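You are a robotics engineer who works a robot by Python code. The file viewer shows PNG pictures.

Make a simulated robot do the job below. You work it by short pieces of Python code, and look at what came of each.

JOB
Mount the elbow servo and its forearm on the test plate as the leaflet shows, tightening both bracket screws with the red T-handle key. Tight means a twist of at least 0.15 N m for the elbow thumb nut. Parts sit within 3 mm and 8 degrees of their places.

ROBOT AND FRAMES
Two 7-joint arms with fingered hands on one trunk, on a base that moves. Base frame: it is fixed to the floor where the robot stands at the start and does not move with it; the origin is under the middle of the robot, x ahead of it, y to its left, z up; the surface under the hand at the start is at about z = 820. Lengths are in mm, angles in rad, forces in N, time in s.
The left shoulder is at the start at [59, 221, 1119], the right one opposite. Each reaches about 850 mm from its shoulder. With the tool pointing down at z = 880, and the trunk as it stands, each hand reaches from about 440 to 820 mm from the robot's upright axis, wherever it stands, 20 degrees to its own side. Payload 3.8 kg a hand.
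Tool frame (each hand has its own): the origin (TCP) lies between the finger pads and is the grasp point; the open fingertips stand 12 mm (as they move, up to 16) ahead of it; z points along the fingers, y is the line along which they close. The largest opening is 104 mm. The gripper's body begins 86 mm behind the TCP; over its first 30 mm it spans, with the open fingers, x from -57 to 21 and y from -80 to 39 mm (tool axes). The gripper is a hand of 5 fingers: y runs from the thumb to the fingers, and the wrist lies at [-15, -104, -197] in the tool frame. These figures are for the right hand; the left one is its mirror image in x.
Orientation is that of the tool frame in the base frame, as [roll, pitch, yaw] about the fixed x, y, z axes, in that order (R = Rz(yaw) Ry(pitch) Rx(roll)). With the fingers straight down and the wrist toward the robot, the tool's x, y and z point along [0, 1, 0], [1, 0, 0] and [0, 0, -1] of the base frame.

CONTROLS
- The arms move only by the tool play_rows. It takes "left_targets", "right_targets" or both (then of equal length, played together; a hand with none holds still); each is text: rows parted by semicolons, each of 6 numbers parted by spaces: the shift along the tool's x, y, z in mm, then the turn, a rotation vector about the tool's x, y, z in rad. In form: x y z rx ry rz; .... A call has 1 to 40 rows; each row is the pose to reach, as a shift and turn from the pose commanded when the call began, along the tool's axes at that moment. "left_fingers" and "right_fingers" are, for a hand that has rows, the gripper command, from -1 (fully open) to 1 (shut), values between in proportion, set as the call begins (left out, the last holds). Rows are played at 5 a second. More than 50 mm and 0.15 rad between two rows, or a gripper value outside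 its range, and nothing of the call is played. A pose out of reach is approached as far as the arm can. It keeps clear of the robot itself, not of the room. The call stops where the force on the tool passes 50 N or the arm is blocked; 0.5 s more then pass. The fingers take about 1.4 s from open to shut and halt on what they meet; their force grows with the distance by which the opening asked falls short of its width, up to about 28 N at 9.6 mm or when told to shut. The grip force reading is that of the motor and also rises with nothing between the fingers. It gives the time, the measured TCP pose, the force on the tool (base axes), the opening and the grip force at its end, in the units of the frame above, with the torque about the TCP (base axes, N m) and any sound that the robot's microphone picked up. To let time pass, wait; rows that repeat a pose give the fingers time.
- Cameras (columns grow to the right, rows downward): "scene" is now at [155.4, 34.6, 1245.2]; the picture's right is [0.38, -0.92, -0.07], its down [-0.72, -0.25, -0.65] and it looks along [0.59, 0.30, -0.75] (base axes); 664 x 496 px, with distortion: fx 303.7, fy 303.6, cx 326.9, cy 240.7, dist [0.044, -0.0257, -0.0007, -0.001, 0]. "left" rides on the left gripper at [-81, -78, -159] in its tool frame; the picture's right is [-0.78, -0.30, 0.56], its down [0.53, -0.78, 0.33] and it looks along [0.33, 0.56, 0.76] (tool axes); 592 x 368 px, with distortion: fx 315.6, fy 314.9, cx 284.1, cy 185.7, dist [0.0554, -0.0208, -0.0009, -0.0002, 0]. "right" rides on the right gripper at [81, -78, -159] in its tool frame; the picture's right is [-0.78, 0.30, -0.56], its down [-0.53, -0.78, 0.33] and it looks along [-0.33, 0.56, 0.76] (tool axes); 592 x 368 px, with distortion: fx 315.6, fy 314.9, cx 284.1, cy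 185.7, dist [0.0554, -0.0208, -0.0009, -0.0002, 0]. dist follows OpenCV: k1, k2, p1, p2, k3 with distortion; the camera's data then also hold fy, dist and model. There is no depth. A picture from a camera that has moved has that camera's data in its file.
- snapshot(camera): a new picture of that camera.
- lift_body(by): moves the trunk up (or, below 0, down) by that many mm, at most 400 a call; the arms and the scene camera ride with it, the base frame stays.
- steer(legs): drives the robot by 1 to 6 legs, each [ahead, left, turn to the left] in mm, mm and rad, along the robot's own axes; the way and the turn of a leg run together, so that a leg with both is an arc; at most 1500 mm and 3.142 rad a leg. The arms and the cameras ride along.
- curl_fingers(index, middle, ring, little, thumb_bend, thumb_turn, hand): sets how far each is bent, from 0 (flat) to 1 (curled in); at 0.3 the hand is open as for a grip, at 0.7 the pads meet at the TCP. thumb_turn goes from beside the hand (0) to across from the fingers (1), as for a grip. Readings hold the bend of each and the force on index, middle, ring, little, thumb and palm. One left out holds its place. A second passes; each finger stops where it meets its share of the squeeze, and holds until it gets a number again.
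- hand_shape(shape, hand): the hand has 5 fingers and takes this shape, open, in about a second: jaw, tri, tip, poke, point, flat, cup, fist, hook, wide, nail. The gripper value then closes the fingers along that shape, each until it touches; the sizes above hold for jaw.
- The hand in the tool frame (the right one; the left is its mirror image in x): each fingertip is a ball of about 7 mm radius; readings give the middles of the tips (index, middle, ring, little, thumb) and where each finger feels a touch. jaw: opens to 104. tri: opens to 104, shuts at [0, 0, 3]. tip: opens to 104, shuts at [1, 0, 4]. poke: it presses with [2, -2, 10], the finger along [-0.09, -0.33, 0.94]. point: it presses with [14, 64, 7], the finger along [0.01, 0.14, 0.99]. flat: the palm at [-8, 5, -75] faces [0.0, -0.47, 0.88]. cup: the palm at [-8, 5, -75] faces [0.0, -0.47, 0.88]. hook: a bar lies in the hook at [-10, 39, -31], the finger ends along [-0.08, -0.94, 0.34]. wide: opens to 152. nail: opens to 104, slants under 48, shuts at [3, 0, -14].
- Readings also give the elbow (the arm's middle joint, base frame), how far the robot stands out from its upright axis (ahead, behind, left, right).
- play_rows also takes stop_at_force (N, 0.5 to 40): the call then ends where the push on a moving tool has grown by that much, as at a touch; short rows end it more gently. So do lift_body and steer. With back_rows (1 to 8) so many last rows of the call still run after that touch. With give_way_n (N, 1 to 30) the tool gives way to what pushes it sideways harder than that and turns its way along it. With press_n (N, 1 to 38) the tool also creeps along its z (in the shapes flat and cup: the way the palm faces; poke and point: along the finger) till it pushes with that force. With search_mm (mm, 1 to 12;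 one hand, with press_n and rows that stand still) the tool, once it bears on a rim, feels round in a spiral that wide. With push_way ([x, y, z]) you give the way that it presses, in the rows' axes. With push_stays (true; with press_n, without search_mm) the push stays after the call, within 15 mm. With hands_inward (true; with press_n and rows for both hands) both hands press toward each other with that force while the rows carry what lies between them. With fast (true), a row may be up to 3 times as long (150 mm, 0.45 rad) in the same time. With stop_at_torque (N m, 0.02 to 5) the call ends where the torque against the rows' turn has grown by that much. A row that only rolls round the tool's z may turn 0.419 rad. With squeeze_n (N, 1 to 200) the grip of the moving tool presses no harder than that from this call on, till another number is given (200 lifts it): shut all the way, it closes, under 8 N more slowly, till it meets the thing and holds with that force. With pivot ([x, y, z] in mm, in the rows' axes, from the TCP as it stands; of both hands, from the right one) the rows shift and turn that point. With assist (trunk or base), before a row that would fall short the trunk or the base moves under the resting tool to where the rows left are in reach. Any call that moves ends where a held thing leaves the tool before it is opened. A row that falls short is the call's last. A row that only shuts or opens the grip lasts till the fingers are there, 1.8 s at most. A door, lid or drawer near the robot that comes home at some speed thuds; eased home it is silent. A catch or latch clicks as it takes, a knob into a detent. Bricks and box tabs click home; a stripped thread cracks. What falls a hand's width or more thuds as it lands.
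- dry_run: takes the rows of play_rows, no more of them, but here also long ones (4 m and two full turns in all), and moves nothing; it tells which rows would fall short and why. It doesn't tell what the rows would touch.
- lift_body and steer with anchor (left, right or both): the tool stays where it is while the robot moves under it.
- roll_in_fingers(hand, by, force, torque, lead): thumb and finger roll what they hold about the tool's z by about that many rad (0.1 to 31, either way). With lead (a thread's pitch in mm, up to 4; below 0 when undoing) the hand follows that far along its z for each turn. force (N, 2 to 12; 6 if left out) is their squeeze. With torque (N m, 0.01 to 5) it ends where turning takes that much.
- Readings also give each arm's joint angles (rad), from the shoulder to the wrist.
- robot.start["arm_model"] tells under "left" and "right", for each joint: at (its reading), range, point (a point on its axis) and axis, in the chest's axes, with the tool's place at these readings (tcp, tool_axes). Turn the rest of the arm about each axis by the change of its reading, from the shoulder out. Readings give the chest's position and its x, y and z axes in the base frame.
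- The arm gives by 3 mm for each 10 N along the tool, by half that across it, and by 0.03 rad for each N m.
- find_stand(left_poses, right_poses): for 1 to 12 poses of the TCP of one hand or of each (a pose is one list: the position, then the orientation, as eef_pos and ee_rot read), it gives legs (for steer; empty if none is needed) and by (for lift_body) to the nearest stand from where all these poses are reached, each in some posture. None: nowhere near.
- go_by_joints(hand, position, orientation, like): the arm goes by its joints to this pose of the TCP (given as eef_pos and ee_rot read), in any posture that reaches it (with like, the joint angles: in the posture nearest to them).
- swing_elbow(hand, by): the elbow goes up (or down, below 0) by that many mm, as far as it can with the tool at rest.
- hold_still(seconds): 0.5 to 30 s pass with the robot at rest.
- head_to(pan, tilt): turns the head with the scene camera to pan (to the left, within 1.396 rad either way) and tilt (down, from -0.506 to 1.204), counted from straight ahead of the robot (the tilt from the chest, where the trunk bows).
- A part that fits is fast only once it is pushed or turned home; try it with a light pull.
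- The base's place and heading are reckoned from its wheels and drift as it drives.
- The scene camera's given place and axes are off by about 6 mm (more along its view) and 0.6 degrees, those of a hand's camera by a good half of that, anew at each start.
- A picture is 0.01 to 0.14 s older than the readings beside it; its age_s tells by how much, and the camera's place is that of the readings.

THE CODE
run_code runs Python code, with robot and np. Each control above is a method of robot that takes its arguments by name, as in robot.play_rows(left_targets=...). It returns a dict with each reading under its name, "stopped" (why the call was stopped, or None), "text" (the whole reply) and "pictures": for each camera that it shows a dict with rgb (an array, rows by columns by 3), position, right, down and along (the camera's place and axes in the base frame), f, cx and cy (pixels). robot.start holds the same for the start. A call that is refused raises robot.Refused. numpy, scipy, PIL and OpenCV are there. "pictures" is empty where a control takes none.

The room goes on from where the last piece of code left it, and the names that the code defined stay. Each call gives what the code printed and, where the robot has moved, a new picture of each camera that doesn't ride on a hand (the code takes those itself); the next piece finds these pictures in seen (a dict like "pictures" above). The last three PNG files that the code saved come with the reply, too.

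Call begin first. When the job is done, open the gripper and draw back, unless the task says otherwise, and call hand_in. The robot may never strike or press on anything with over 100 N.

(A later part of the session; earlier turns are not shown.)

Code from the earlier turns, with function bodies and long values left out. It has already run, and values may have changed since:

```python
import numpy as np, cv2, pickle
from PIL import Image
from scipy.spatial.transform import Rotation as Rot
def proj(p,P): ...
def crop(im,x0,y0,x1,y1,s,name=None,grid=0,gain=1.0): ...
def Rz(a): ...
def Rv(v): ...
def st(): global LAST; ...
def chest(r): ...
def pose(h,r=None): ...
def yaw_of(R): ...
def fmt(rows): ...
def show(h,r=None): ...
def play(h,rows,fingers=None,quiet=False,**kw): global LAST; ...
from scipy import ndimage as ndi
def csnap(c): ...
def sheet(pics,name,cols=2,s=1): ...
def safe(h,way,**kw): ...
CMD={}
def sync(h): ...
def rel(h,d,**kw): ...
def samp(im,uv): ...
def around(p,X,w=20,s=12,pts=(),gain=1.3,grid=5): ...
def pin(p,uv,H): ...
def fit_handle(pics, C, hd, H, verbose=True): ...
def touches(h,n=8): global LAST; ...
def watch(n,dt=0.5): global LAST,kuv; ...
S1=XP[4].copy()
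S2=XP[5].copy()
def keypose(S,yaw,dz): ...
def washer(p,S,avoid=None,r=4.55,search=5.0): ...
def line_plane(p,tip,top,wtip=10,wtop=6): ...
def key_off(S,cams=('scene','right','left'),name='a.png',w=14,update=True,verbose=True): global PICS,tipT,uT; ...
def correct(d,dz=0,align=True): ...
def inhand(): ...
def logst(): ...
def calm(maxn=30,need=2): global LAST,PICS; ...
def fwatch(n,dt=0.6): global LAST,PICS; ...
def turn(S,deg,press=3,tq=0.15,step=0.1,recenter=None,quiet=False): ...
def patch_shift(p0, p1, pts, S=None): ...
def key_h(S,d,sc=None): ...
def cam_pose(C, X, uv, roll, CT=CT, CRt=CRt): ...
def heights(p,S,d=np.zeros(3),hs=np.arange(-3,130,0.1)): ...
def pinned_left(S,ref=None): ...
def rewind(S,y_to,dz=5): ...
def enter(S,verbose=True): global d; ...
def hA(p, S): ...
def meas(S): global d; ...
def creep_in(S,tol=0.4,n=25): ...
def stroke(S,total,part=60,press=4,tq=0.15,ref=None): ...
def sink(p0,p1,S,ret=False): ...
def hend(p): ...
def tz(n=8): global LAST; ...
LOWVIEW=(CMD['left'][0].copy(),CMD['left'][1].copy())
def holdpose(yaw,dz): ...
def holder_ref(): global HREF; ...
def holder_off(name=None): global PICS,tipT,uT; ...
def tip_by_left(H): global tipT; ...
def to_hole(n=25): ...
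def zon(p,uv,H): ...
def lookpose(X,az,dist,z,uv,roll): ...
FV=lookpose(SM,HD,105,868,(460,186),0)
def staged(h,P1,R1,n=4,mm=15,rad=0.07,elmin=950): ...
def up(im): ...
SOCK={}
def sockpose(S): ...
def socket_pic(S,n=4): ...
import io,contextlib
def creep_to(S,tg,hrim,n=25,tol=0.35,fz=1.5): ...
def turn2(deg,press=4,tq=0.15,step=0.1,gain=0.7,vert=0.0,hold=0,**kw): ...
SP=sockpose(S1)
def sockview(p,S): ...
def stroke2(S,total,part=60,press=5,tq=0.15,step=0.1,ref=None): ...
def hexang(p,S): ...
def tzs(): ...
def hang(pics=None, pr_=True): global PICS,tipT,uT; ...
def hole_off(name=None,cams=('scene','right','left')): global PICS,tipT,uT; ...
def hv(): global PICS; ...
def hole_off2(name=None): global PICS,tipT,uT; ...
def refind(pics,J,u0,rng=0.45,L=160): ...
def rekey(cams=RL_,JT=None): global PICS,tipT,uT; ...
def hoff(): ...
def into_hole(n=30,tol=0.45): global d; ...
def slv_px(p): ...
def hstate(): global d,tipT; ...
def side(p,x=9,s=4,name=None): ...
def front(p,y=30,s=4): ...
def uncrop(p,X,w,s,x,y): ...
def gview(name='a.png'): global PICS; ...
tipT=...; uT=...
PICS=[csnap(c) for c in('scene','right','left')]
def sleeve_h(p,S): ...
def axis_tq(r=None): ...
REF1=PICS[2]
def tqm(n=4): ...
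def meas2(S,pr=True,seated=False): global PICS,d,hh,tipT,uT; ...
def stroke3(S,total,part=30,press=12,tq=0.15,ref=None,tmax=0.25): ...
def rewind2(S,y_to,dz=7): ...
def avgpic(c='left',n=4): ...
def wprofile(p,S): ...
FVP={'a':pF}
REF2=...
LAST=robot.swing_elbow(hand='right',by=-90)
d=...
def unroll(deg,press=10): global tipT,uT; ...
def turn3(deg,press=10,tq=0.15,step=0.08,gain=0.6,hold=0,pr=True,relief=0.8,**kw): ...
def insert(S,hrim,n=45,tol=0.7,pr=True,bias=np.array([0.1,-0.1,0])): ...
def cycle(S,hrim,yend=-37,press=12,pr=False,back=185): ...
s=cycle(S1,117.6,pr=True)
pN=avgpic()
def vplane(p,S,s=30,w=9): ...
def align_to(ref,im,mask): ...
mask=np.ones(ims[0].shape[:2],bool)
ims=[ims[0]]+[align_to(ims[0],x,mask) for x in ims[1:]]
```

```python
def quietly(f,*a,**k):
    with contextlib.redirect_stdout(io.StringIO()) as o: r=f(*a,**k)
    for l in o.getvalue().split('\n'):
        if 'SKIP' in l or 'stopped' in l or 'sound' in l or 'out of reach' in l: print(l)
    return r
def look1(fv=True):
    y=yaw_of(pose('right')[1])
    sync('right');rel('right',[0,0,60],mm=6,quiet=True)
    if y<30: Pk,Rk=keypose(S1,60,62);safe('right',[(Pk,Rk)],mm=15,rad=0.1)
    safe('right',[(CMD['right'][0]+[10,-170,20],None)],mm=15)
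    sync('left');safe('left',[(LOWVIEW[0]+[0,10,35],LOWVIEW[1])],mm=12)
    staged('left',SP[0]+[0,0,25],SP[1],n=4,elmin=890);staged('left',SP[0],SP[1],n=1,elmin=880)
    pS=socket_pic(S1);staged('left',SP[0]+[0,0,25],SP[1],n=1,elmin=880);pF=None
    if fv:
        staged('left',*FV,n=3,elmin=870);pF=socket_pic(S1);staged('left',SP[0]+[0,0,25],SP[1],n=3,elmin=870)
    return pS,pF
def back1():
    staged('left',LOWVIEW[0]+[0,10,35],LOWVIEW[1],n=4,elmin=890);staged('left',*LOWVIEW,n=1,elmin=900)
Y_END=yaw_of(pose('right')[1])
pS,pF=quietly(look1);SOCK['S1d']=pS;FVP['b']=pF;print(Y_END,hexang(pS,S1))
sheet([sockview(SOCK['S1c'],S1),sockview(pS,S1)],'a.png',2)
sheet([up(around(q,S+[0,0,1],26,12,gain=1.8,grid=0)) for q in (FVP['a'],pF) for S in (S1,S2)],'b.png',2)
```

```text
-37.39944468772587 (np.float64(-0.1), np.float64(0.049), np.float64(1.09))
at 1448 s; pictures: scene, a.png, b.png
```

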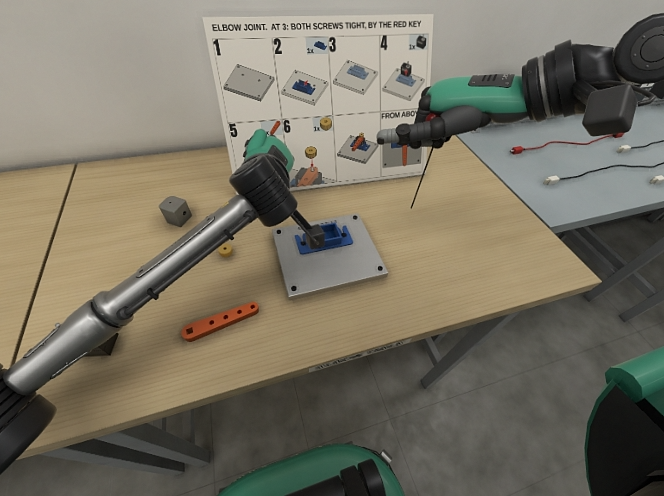

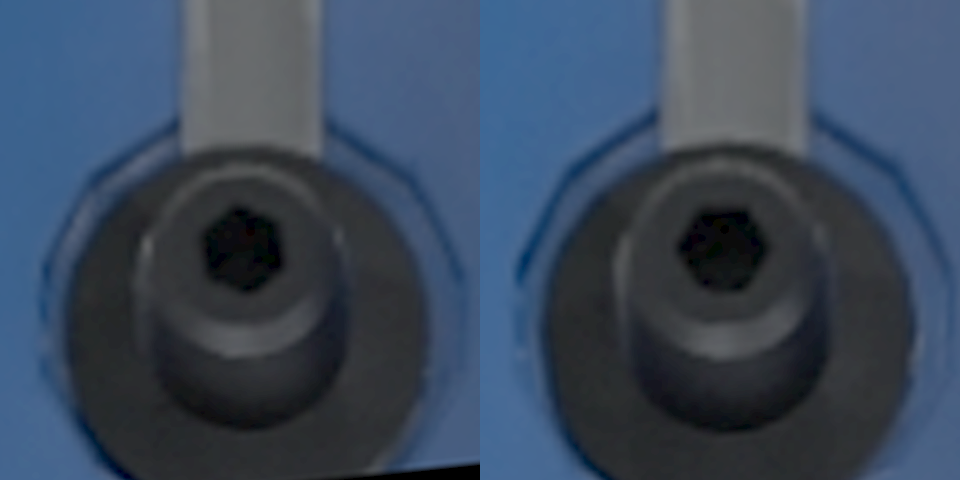

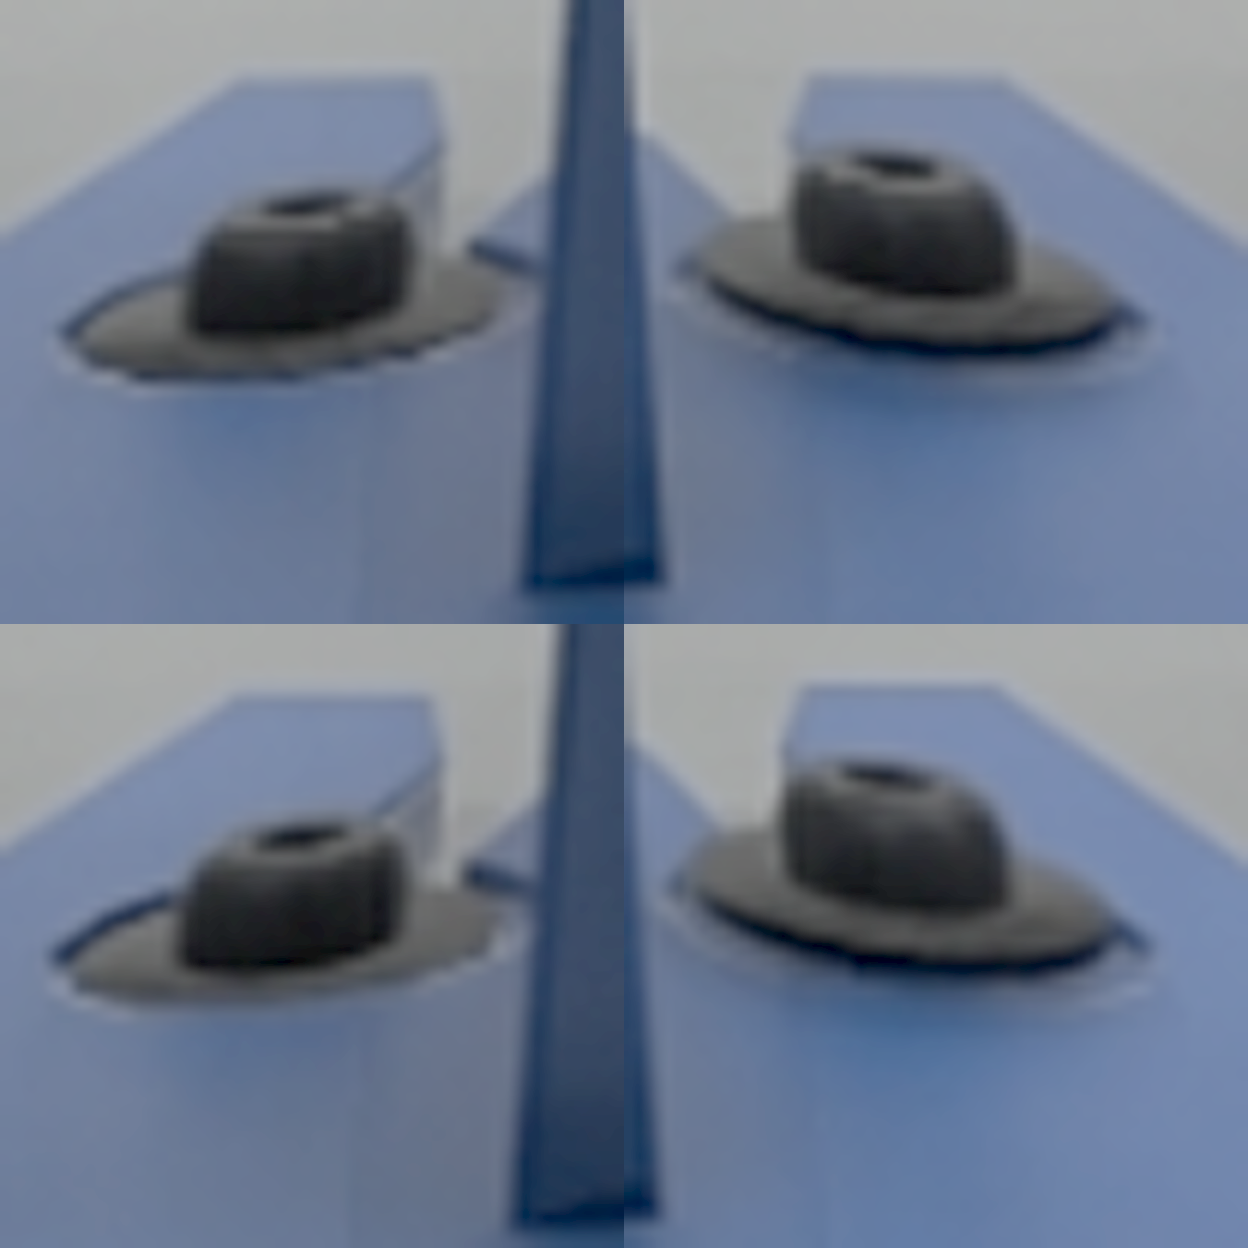

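```python
quietly(back1)
sync('right')
Pk,Rk=keypose(S1,110,55);quietly(safe,'right',[(Pk,Rk)],mm=15,rad=0.08)
Pk,Rk=keypose(S1,165,12);quietly(safe,'right',[(Pk,Rk)],mm=15,rad=0.08)
k=insert(S1,118.0,n=35,pr=False);print('insert',k,yaw_of(pose('right')[1]));meas2(S1)
if k is not None:
    turn3(0,press=22,tq=None,hold=4,pr=False);st();meas2(S1,seated=True);Y0=yaw_of(pose('right')[1])
    for i in range(9):
        r=turn3(10,press=22,tq=0.2,pr=False,step=0.05);T=tqm(4)
        print(round(yaw_of(pose('right')[1]),1),axis_tq(r),T,r['stopped'],end='');meas2(S1,seated=True)
        if r['stopped'] or T>0.2: break
```

```text
insert 14 156.88700929003338
  t=1475.4 [s*r*l*] off=[-0.42  0.23] h=116.5 dz=-2.1 F=[-0.7 -0.4  4.4] tipT=[-24.5 -38.2] dir=[ 0.004 -0.003]
  t=1477.5 [s*r*l*] off=[-0.35  0.45] h=116.6 dz=-2.7 F=[-1.  -1.6 20.5] tipT=[-23.5 -37.5] dir=[0.003 0.002]
146.9 0.052 0.042 None  t=1480.8 [s*r*l*] off=[0.21 0.02] h=116.5 dz=-1.9 F=[-0.2 -0.1 21.2] tipT=[-23.2 -39.7] dir=[0.008 0.005]
137.1 0.017 -0.004 None  t=1484.1 [s*r*l*] off=[ 0.51 -0.08] h=116.4 dz=-3.2 F=[-0.3 -0.3 20.8] tipT=[-23.1 -39.2] dir=[0.003 0.001]
126.8 0.02 0.029 None  t=1487.4 [r*l*] off=[ 0.55 -0.42] h=116.3 dz=-2.7 F=[-0.5 -0.  20.9] tipT=[-23.5 -37.2] dir=[ 0.002 -0.001]
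117.0 0.026 0.062 None  t=1490.5 [r*l*] off=[ 0.64 -0.37] h=116.5 dz=-2.8 F=[ 0.  -0.3 21.9] tipT=[-24.  -39.3] dir=[ 0.002 -0.006]
107.0 0.044 0.06 None  t=1493.8 [s*r*l*] off=[ 0.5  -0.26] h=116.3 dz=-1.3 F=[-0.8 -0.2 21.9] tipT=[-22.7 -36.7] dir=[-0.002 -0.006]
97.0 0.079 0.084 None  t=1497.1 [s*r*l*] off=[0.4 0.1] h=116.7 dz=-1.9 F=[-0.8 -0.3 21.9] tipT=[-23.2 -35.1] dir=[-0.     0.006]
87.1 0.056 0.074 None  t=1500.5 [s*r*l*] off=[0.21 0.07] h=116.6 dz=-2.7 F=[ 0.1 -0.1 21.8] tipT=[-23.1 -35.5] dir=[0.004 0.002]
76.7 0.009 0.026 None  t=1503.7 [s*r*l*] off=[0.16 0.03] h=116.4 dz=-1.8 F=[-0.1  0.1 21.3] tipT=[-23.1 -35.5] dir=[ 0.002 -0.   ]
67.0 0.074 0.015 None  t=1507.0 [s*r*l*] off=[ 0.05 -0.23] h=116.3 dz=-2.6 F=[ 0.  -0.4 22.3] tipT=[-23.5 -36.9] dir=[ 0.009 -0.003]
at 1507 s; pictures: scene
```

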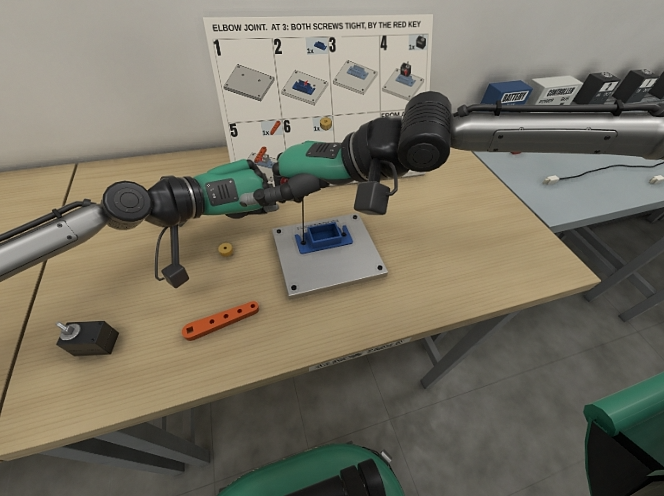

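```python
pS,_=quietly(look1,False);SOCK['S1e']=pS;print(hexang(pS,S1),hexang(SOCK['S1d'],S1))
sheet([sockview(SOCK['S1d'],S1),sockview(pS,S1)],'a.png',2)
crop(pS,520,130,592,200,14,'b.png',gain=3.0)
```

```text
(np.float64(0.4), np.float64(0.051), np.float64(1.1)) (np.float64(-0.1), np.float64(0.049), np.float64(1.09))
at 1524 s; pictures: scene, a.png, b.png
```

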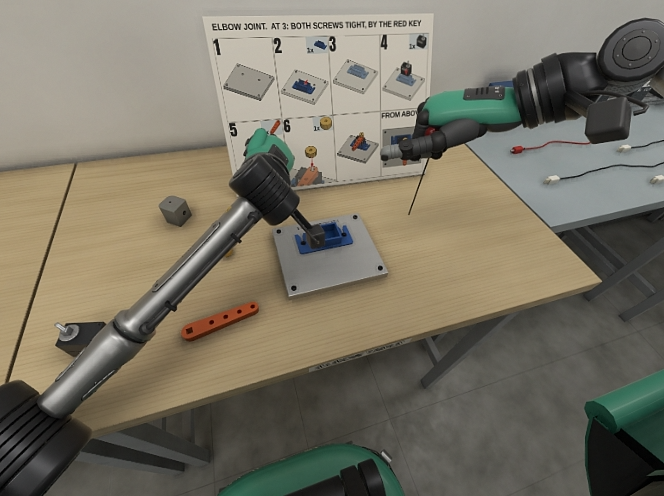

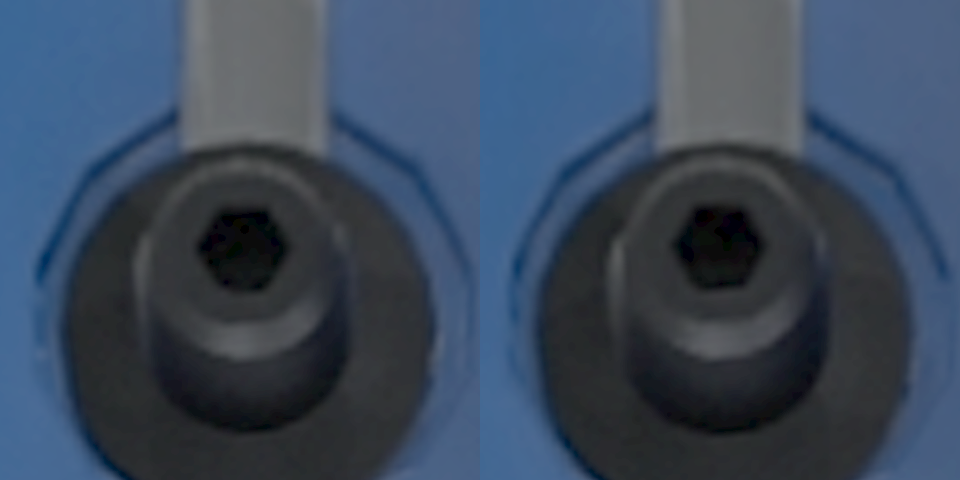

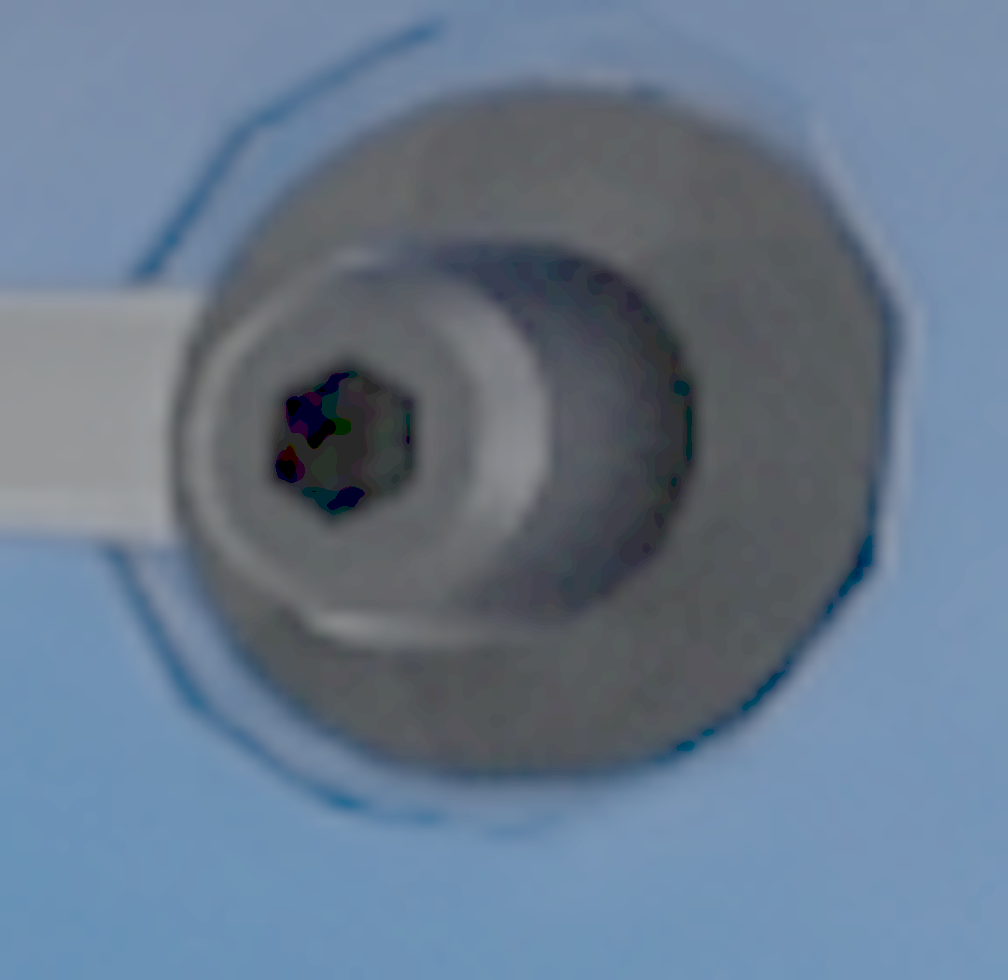

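```python
def snug(S,press=34,goal=0.2,n=9):
    for pn in (18,press):
        turn3(0,press=pn,tq=None,hold=4,pr=False);st();meas2(S,seated=True)
    best=0
    for i in range(n):
        r=turn3(9,press=press,tq=0.25,pr=False,step=0.05);T=tqm(4)
        print(round(yaw_of(pose('right')[1]),1),axis_tq(r),T,r['stopped'],LAST['right_finger forces'],end='');meas2(S,seated=True)
        if r['stopped'] or T>goal or (best>0.09 and T<best-0.02) or np.linalg.norm(d)>1.6: break
        best=max(best,T)
    turn3(0,press=5,tq=None,hold=3,pr=False,gain=0)
    return max(best,T)
quietly(back1)
sync('right')
Pk,Rk=keypose(S1,110,55);quietly(safe,'right',[(Pk,Rk)],mm=15,rad=0.08)
Pk,Rk=keypose(S1,162,12);quietly(safe,'right',[(Pk,Rk)],mm=15,rad=0.08)
k=insert(S1,118.0,n=35,pr=False);print('insert',k,yaw_of(pose('right')[1]));meas2(S1)
if k is not None: print(snug(S1))
```

```text
insert 14 153.88404936799967
  t=1552.0 [s*r*l*] off=[0.02 0.48] h=116.6 dz=-2.9 F=[ 0.  -0.1  3.6] tipT=[-23.7 -37.4] dir=[ 0.008 -0.004]
  t=1554.3 [s*r*l*] off=[-0.04  0.48] h=116.0 dz=-1.5 F=[-1.7 -1.1 18.4] tipT=[-23.6 -37.9] dir=[0.005 0.   ]
  t=1556.3 [s*r*l*] off=[0.28 0.07] h=116.0 dz=-3.2 F=[-1.8 -1.8 33.5] tipT=[-21.  -39.6] dir=[ 0.021 -0.   ]
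145.3 -0.02 0.011 None [3.0, 4.4, 8.7, 9.5, 2.2, 44.1]  t=1559.5 [s*r*l*] off=[ 0.58 -0.03] h=116.1 dz=-3.0 F=[-0.6 -0.1 32.6] tipT=[-23.8 -41.2] dir=[0.018 0.007]
135.9 0.111 0.031 None [2.6, 4.5, 8.6, 9.6, 2.4, 44.6]  t=1562.8 [s*r*l*] off=[0.53 0.11] h=116.3 dz=-2.4 F=[-0.8 -0.5 33.3] tipT=[-22.7 -39.9] dir=[ 0.006 -0.   ]
126.8 0.093 0.072 None [2.6, 4.4, 8.7, 9.4, 2.7, 45.4]  t=1566.1 [r*l*] off=[ 0.4  -0.16] h=116.3 dz=-2.5 F=[-0.3 -0.1 33. ] tipT=[-22.8 -39. ] dir=[0.003 0.005]
117.8 0.13 0.102 None [2.2, 4.5, 8.4, 9.7, 2.9, 47.0]  t=1569.3 [r*l*] off=[ 0.61 -0.55] h=116.4 dz=-2.2 F=[-0.1  0.2 34.8] tipT=[-22.8 -38.9] dir=[-0.002 -0.003]
109.0 0.104 0.117 None [2.2, 4.6, 8.6, 9.8, 2.9, 47.4]  t=1572.5 [r*l*] off=[ 0.61 -0.35] h=115.9 dz=-2.6 F=[-0.6 -0.1 34.6] tipT=[-23.3 -38.9] dir=[-0.    -0.003]
99.8 0.064 0.015 None [2.6, 4.5, 9.1, 9.6, 2.5, 47.2]  t=1575.7 [s*r*l*] off=[ 0.36 -0.22] h=115.8 dz=-2.2 F=[-0.5  0.4 34. ] tipT=[-23.6 -38.7] dir=[ 0.002 -0.009]
0.117
at 1577 s; pictures: scene
```

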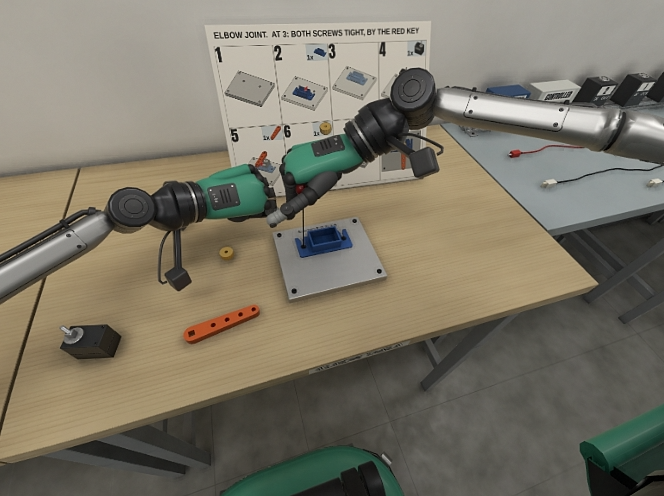

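```python
sync('right');rel('right',[0,0,55],mm=6,quiet=True)
CH=chest(LAST);qL=LAST['left_joint angles']
for roll in (-20,0,20): lookpose(S1,-60,185,888,(370,75),roll)
print()
for az in (-5,5,15):
    for roll in (-15,0,15): lookpose(S2,az,185,888,(370,75),roll)
```

```text
-60 -20 C [391. 182. 888.] TCP [562.  98. 849.] q [ 0.93  0.53 -1.06  1.52  1.74 -0.51 -1.48] 0.0 el [146. 400. 973.] wrist [439. 251. 956.] box zmin 820.0 max fwd 145.0
-60 0 C [391. 182. 888.] TCP [560.  86. 883.] q [ 0.99  0.59 -1.15  1.65  1.68 -0.4  -1.66] 0.0 el [146. 415. 989.] wrist [422. 234. 978.] box zmin 854.0 max fwd 136.0
-60 20 C [391. 182. 888.] TCP [547.  69. 913.] q [ 1.12  0.66 -1.33  1.77  1.61 -0.24 -1.81] 0.0 el [ 151.  432. 1018.] wrist [397. 216. 990.] box zmin 888.0 max fwd 109.0

-5 -15 C [320. -35. 888.] TCP [489.  56. 857.] q [ 0.25  0.03 -0.88  1.93 -0.69 -0.99  0.09] 0.0 el [ 42. 226. 860.] wrist [292.  38. 962.] box zmin 828.0 max fwd 54.0
-5 0 C [320. -35. 888.] TCP [496.  48. 883.] q [ 0.38  0.05 -0.99  1.91 -0.69 -1.09 -0.07] 0.0 el [ 74. 238. 869.] wrist [295.  20. 978.] box zmin 854.0 max fwd 53.0
-5 15 C [320. -35. 888.] TCP [501.  34. 906.] q [ 0.5   0.04 -1.09  1.88 -0.69 -1.18 -0.23] 0.0 el [106. 244. 881.] wrist [296.  -3. 988.] box zmin 879.0 max fwd 47.0
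5 -15 C [320. -67. 888.] TCP [471.  51. 857.] q [ 0.21 -0.06 -0.94  1.89 -0.93 -1.13  0.23] 0.0 el [ 36. 197. 861.] wrist [280.   0. 962.] box zmin 828.0 max fwd 33.0
5 0 C [320. -67. 888.] TCP [479.  45. 883.] q [ 0.35 -0.05 -1.04  1.85 -0.89 -1.25  0.04] 0.0 el [ 73. 208. 868.] wrist [286. -18. 978.] box zmin 854.0 max fwd 36.0
5 15 C [320. -67. 888.] TCP [486.  32. 906.] q [ 0.49 -0.06 -1.13  1.8  -0.86 -1.34 -0.14] 0.0 el [108. 212. 881.] wrist [291. -40. 988.] box zmin 879.0 max fwd 36.0
15 -15 C [326. -99. 888.] TCP [454.  44. 857.] q [ 0.19 -0.15 -1.    1.8  -1.11 -1.29  0.35] 0.0 el [ 38. 168. 866.] wrist [275. -39. 962.] box zmin 828.0 max fwd 10.0
15 0 C [326. -99. 888.] TCP [462.  39. 883.] q [ 0.34 -0.16 -1.07  1.75 -1.06 -1.4   0.13] 0.0 el [ 75. 176. 873.] wrist [284. -56. 978.] box zmin 854.0 max fwd 18.0
15 15 C [326. -99. 888.] TCP [472.  27. 906.] q [ 0.48 -0.18 -1.15  1.68 -0.99 -1.49 -0.07] 0.0 el [111. 179. 887.] wrist [292. -77. 988.] box zmin 879.0 max fwd 24.0
at 1580 s; pictures: scene
```

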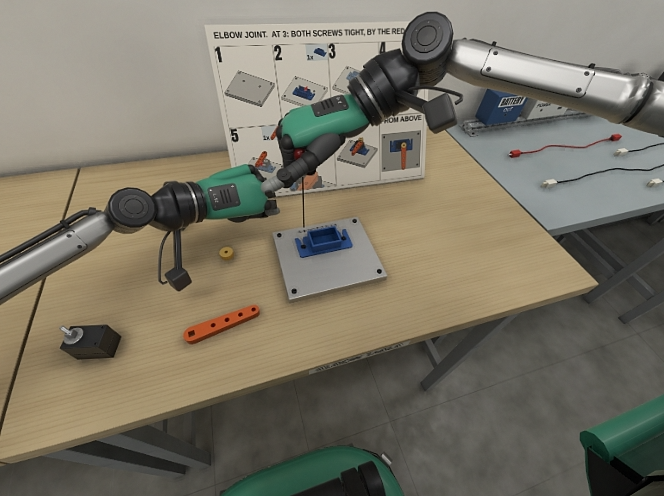

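```python
Pk,Rk=keypose(S2,120,55);quietly(safe,'right',[(Pk,Rk)],mm=15,rad=0.08)
Pk,Rk=keypose(S2,162,22);quietly(safe,'right',[(Pk,Rk)],mm=15,rad=0.08)
LOW2=lookpose(S2,-5,185,890,(370,75),3)
sync('left');safe('left',[(LOWVIEW[0]+[-10,20,35],LOWVIEW[1])],mm=12)
staged('left',LOW2[0]+[0,15,25],LOW2[1],n=5,elmin=860)
staged('left',*LOW2,n=1,elmin=850)
d,h,F=meas2(S2)
sheet([crop(p,0,0,9999,9999,1) for p in PICS],'b.png',2)
with contextlib.redirect_stdout(io.StringIO()): key_off(S2,update=False,name='a.png')
```

```text
-5 3 C [320. -35. 890.] TCP [497.  46. 888.] q [ 0.42  0.05 -1.01  1.91 -0.68 -1.13 -0.1 ] 0.0 el [ 84. 241. 872.] wrist [296.  15. 983.] box zmin 860.0 max fwd 53.0
[left] t=1584.6 P=[551.6 111.9 905.2] yaw=-90.8 tilt=50.4 F=[-0.6, 0.1, 0.0] T=[-0.01, -0.04, -0.01] w=0.1 ff=[0.0, 0.1, 0.0, 0.0, 0.1, 0.1] el=[140.9, 438.1, 1011.3] stop=None
   > right_touch: [[11.2, 17.9, -68.0], [-9.9, 1.1, -68.5], [-28.7, -1.8, -75.3], [-43.7, -1.5, -68.4], [23.1, 11.6, -70.5]]
   > left joints allow a turn about the tool's z of: [4.189, -0.175]
   [541.3, 100.5, 906.4] el [137.9, 440.8, 1009.4] [1.066, 0.7, -1.234, 1.874, 0.869, -0.37, -0.618] None
   [529.2, 91.1, 908.1] el [122.8, 406.6, 952.7] [0.815, 0.572, -1.028, 1.988, 0.368, -0.635, -0.344] None
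   [518.8, 80.5, 910.5] el [113.8, 365.1, 918.6] [0.688, 0.431, -0.984, 2.046, 0.028, -0.867, -0.213] None
   [508.4, 70.2, 911.1] el [110.0, 322.8, 897.7] [0.611, 0.284, -1.018, 2.042, -0.284, -1.07, -0.124] None
   [495.6, 61.6, 912.5] el [116.6, 275.6, 887.3] [0.569, 0.14, -1.075, 1.988, -0.55, -1.255, -0.049] None
   [496.4, 47.0, 887.5] el [112.4, 270.3, 886.0] [0.559, 0.122, -1.121, 1.908, -0.607, -1.216, 0.023] None
  t=1591.7 [s*l*] off=[-3.14  2.01] h=None dz=21.9 F=[ 0.3 -0.2 -0.2] tipT=[-23.7 -37.2] dir=[-0.     0.006]
at 1592 s; pictures: scene, b.png, a.png
```

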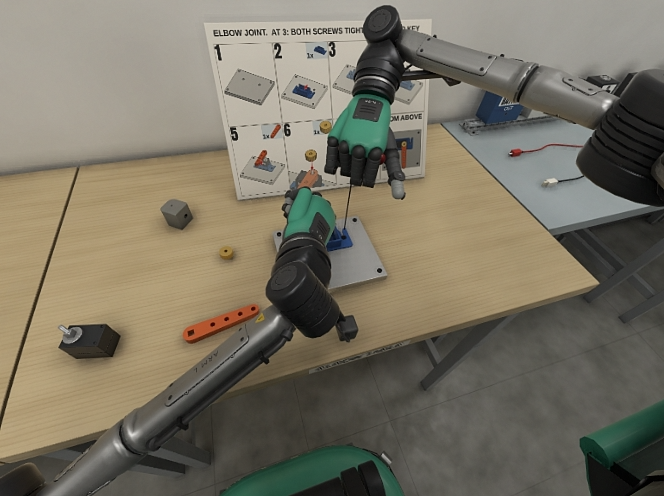

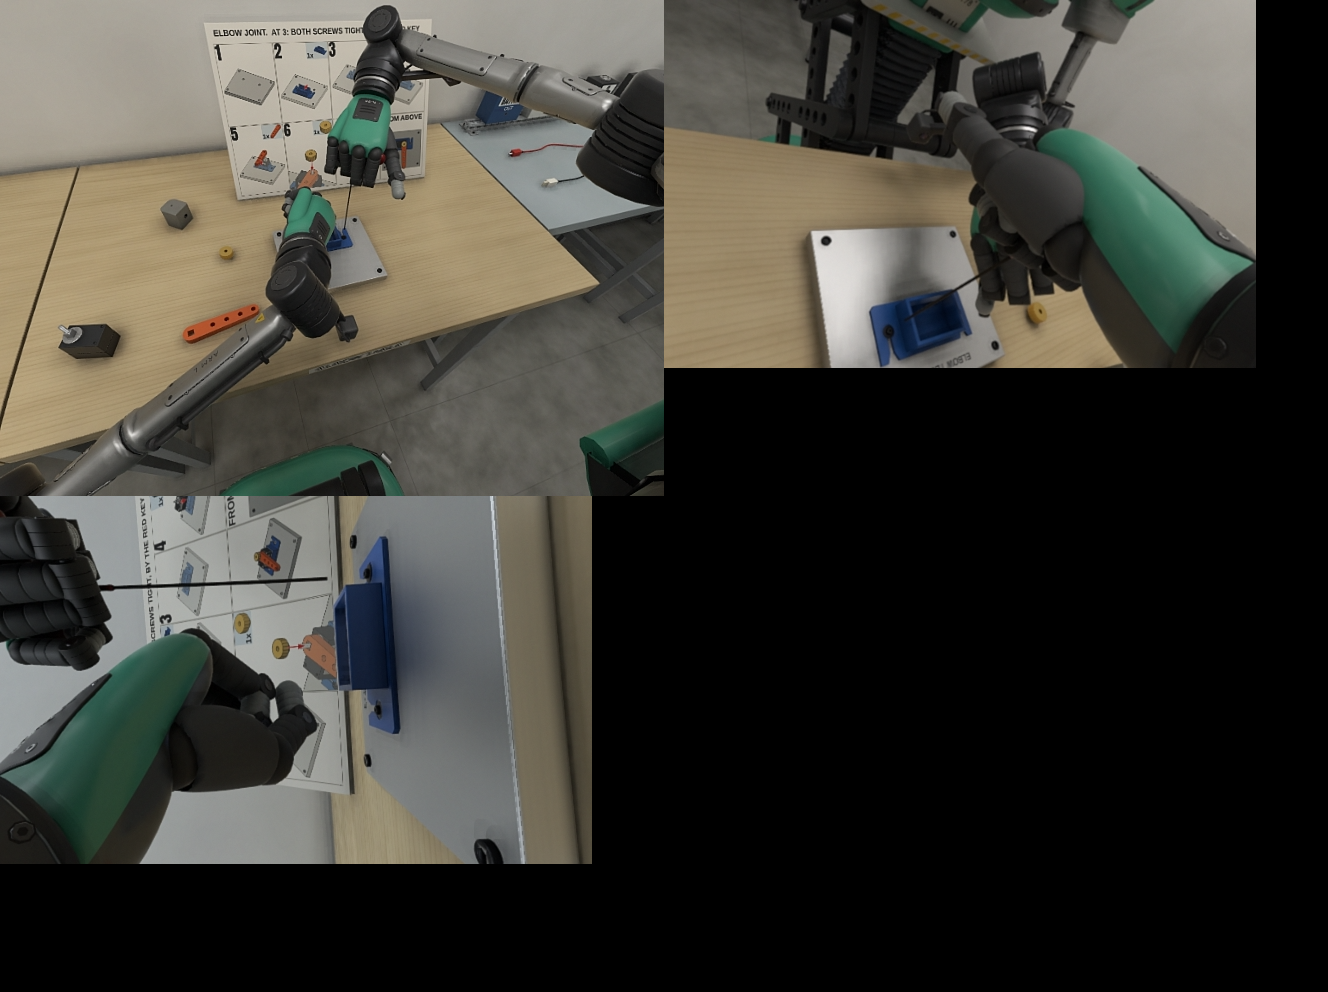

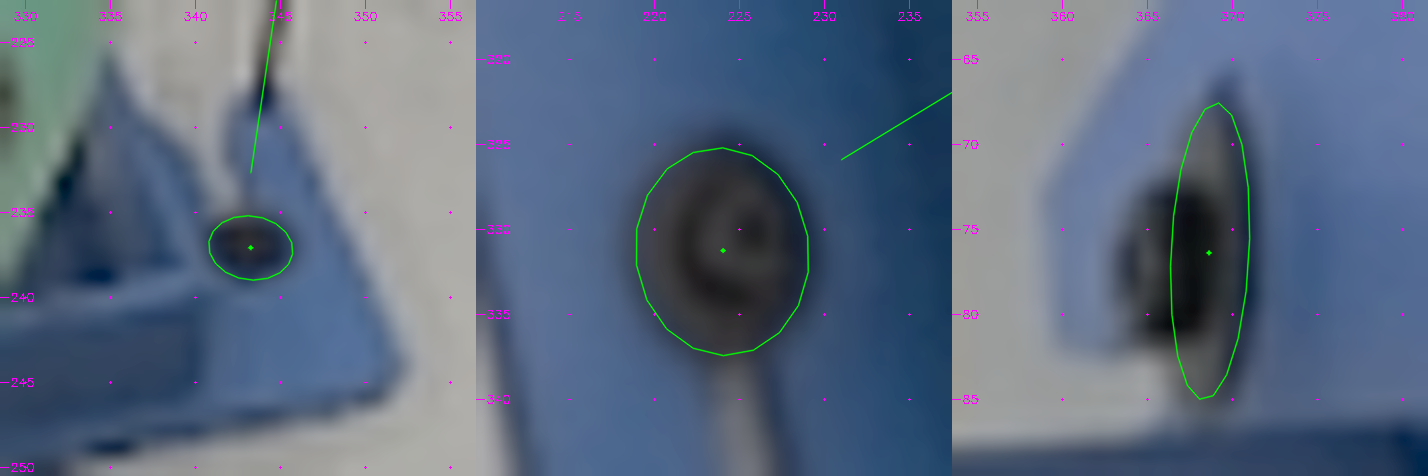

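```python
P,R=pose('right');tip=P+R@tipT;L=line_plane(PICS[1],tip,tip-R@uT*108);print(len(L[1]),L[3],L[1][[0,-1]])
MINPTS=8
def meas2(S,pr=True,seated=False):
    global d,hh,tipT,uT,PICS
    P,R=pose('right');PICS=[csnap(c) for c in('scene','right','left')];tip=P+R@tipT;u0=R@uT;top=tip-u0*108
    d0=np.zeros(2) if seated else (tip+u0*(S[2]-tip[2])/u0[2]-S)[:2];s0=u0[:2]/-u0[2]
    A=[np.eye(2)/(0.7 if seated else 3)];b=[d0/(0.7 if seated else 3)];A2=[np.eye(2)/0.03];b2=[s0/0.03];used='';hh=None
    for p in PICS:
        try:
            q=p
            if p['cam']=='right': q=dict(p);q['rgb']=np.repeat((255*(p['rgb'].astype(float).mean(2)/255)**0.62)[...,None],3,2)
            L=line_plane(q,tip,top)
            if L is None: continue
            N,pts,t,e=L;span=np.linalg.norm(pts[-1]-pts[0])
            if len(pts)<MINPTS or e>0.2 or span<20: continue
            c,nw=washer(p,S,(pts[-1],t));n2=np.linalg.norm(N[:2]);nh=N[:2]/n2;sg={'scene':0.4,'right':0.25,'left':0.2}[p['cam']]
            A2.append(nh[None]/0.003);b2.append([N[2]/n2/0.003]);used+=p['cam'][0]+str(len(pts))
            if nw>=12: q=pin(p,c,S);A.append(nh[None]/sg);b.append([N@(q['position']-S)/n2/sg]);used+='*'
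        except Exception as ex: pass
    dd=np.linalg.lstsq(np.vstack(A),np.concatenate(b),rcond=None)[0];s=np.linalg.lstsq(np.vstack(A2),np.concatenate(b2),rcond=None)[0]
    u=np.r_[s,-1];u/=np.linalg.norm(u);d=np.r_[dd,0]
    tipT=R.T@(S+d+u*(tip[2]-S[2])/u[2]-P);uT=R.T@u
    try: hh=sleeve_h(PICS[2],S)
    except Exception: hh=None
    F=np.array(LAST.get('right_mean force',LAST['right_force']))
    if pr: print(f"  t={LAST['time_s']} [{used}] off={d[:2].round(2)} h={hh} dz={tip[2]-S[2]:.1f} F={F.round(1)} tipT={tipT[:2].round(1)} dir={u[:2].round(3)}")
    return d,hh,F
meas2(S2);sync('right')
correct(d*0.8,-8);st();meas2(S2)
correct(d*0.6,-6);st();meas2(S2)
with contextlib.redirect_stdout(io.StringIO()): key_off(S2,update=False,name='a.png')
```

```text
13 0.005283059005347091 [[311.978 276.8  ]
 [247.107 316.054]]
  t=1591.7 [s52*r21*l51*] off=[-1.92  1.92] h=None dz=21.9 F=[ 0.3 -0.2 -0.2] tipT=[-24.  -38.5] dir=[-0.007  0.007]
  t=1593.1 [s52*r22*l54*] off=[-0.24  0.81] h=132.4 dz=13.8 F=[ 0.   0.1 -0. ] tipT=[-25.6 -36.4] dir=[0.    0.008]
  t=1594.4 [s53*r22*l52*] off=[-0.12 -0.18] h=126.9 dz=9.0 F=[ 0.   0.3 -0.2] tipT=[-24.7 -37.7] dir=[ 0.001 -0.001]
at 1594 s; pictures: scene, a.png
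```

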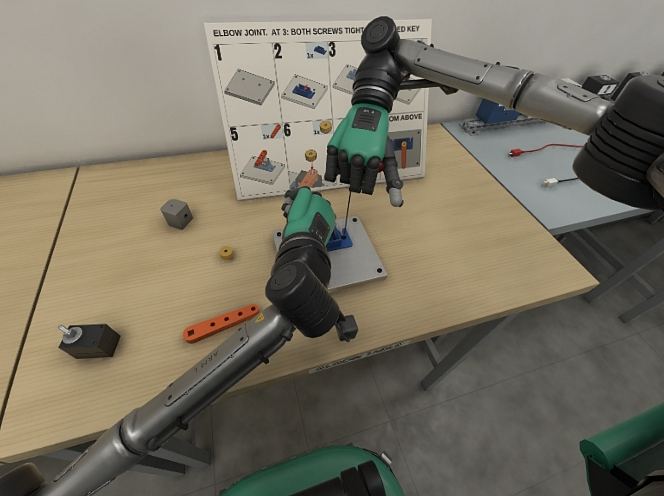

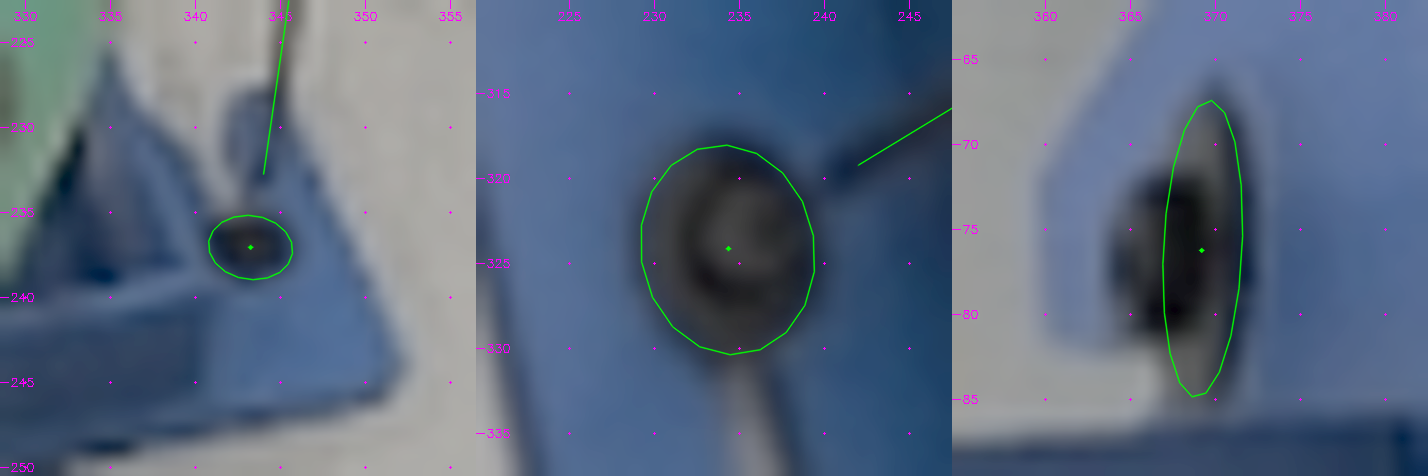

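```python
k=insert(S2,119.3,n=16,bias=np.zeros(3));print(k,yaw_of(pose('right')[1]))
Image.fromarray(vplane(PICS[2],S2)).save('a.png')
```

```text
t=1594.9 [s52*r22*l52*] off=[-0.12 -0.14] h=None dz=9.0 F=[-0.3 -0.2 -0. ] tipT=[-24.7 -37.6] dir=[ 0.001 -0.   ]
  t=1596.1 [s52*r19*l52*] off=[-0.55 -0.22] h=None dz=3.0 F=[-0.1  0.  -0.2] tipT=[-25.1 -37.2] dir=[ 0.    -0.002]
  t=1597.1 [s52*r21*l52*] off=[ 0.82 -0.31] h=120.3 dz=2.3 F=[ 0.1 -0.  -0.4] tipT=[-24.  -36.8] dir=[ 0.001 -0.002]
  t=1598.1 [s52*r20*l52*] off=[ 0.03 -0.34] h=121.3 dz=2.0 F=[-0.4 -0.3 -0.3] tipT=[-23.6 -37. ] dir=[ 0.001 -0.002]
  t=1599.3 [s52*r25*l53*] off=[ 0.05 -0.39] h=None dz=1.2 F=[0.3 0.7 3.5] tipT=[-24.  -37.4] dir=[ 0.004 -0.002]
  t=1600.0 [s52*r21*l52*] off=[-0.03 -0.42] h=119.3 dz=1.0 F=[-0.7 -0.   2.7] tipT=[-24.2 -37.7] dir=[ 0.005 -0.002]
  t=1601.6 [s51*r26*l53*] off=[0.06 0.08] h=None dz=-0.8 F=[-0.3 -0.5  0.6] tipT=[-24.  -37.2] dir=[ 0.006 -0.007]
  t=1602.8 [s51*r30*l54*] off=[0.14 0.17] h=None dz=-0.7 F=[ 0.2 -0.2  3.2] tipT=[-23.8 -36.9] dir=[ 0.006 -0.007]
7 153.67043853097277
at 1603 s; pictures: scene, a.png
```

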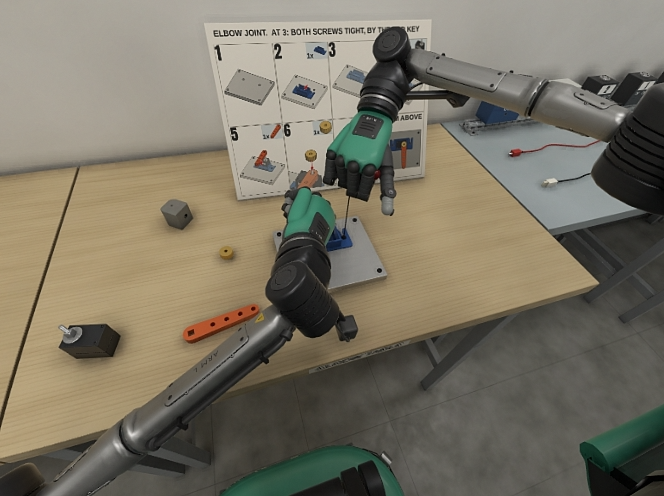

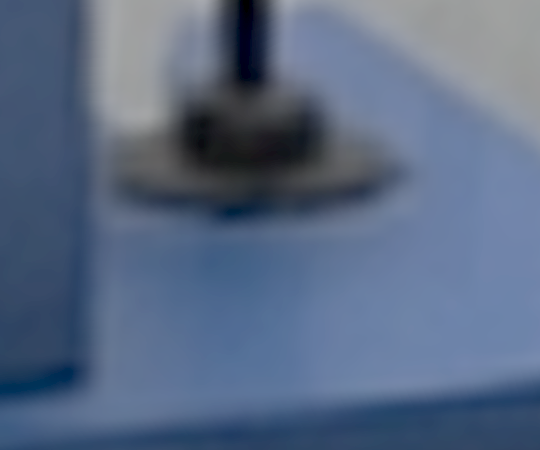

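```python
def sleeve_h(p,S):
    c,_=washer(p,S);q=pin(p,c,S);X,uv,hs=heights(q,S,hs=np.arange(106,140,0.1))
    v=samp(p['rgb'],uv);red=ndi.gaussian_filter1d(v[:,0]-v[:,1],4);base=np.median(red[:50]);pk=red.max()
    if pk-base<6: return None
    return round(float(hs[np.argmax(red>(pk+base)/2)]),2)
print(sleeve_h(PICS[2],S2))
def stroke3(S,total,part=30,press=12,tq=0.15,ref=None,tmax=0.25):
    done=0
    while done<total-1:
        y0=yaw_of(pose('right')[1]);r=turn3(min(part,total-done),press=press,tq=tq,pr=False)
        if r is None: break
        a=(y0-yaw_of(pose('right')[1])+30)%360-30;done+=a;T=tqm(3)
        print('yaw',round(yaw_of(pose('right')[1])),'T',T,r['stopped'],end='');meas2(S,seated=True)
        if r['stopped'] or np.linalg.norm(d)>1.6 or T>tmax or a<3: break
    return done
turn3(0,press=14,tq=None,hold=2,pr=False);st();meas2(S2,seated=True)
def u8(p): q=dict(p);q['rgb']=np.clip(p['rgb'],0,255).astype(np.uint8);return q
V2=[u8(avgpic())];TOT2=0
TOT2+=stroke3(S2,175,part=44,press=14);print(TOT2,LAST['right_joint angles'],LAST['right_elbow'])
V2.append(u8(avgpic()))
def vsheet(V,S,name='a.png'):
    ims=[vplane(q,S) for q in V];mask=np.ones(ims[0].shape[:2],bool);mask[:20]=mask[-20:]=False;mask[:,:40]=mask[:,-40:]=False;mask[:260,95:430]=False
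    ims=[ims[0]]+[align_to(ims[0],x,mask) for x in ims[1:]];out=[]
    for im in ims:
        g=ndi.gaussian_filter1d(im[:,215:285].astype(float).mean((1,2)),3);k=np.argmin(g[110:230])+110;j=k+np.argmax(np.gradient(g)[k:k+45]);out.append(j/30)
        for y in (150,180,210): im[y,::6]=(255,0,255)
        im[j,200:300]=(0,255,0)
    print('head base sank',np.round(np.array(out)-out[0],2));sheet([im[:,90:440] for im in ims],name,5)
vsheet(V2,S2)
```

```text
118.3
  t=1604.4 [s50*r26*l54*] off=[0.08 0.22] h=118.1 dz=-1.6 F=[-0.7 -0.8 13. ] tipT=[-23.2 -38.3] dir=[0.01 0.  ]
yaw 110 T 0.018 None  t=1608.4 [s25*r37*l51*] off=[0.07 0.1 ] h=118.0 dz=-1.3 F=[-0.7  0.1 14.1] tipT=[-23.4 -37.9] dir=[0.006 0.004]
   > stopped in row 9 (right hand): the torque grew by the amount asked; the commanded pose is now the measured one
yaw 78 T 0.177 stopped in row 9 (right hand): the torque grew by the amount asked; the commanded pose is now the measured one  t=1612.2 [s52*r51*l53*] off=[0.42 0.32] h=117.4 dz=-0.6 F=[-2.2 -1.2  2. ] tipT=[-22.5 -35.9] dir=[-0.002  0.   ]
75.51495507786227 [1.457, 1.344, -1.471, 2.046, 2.009, -0.668, -0.681] [269.8, -441.7, 1125.1]
head base sank [0.   0.03]
at 1612 s; pictures: scene, a.png
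```

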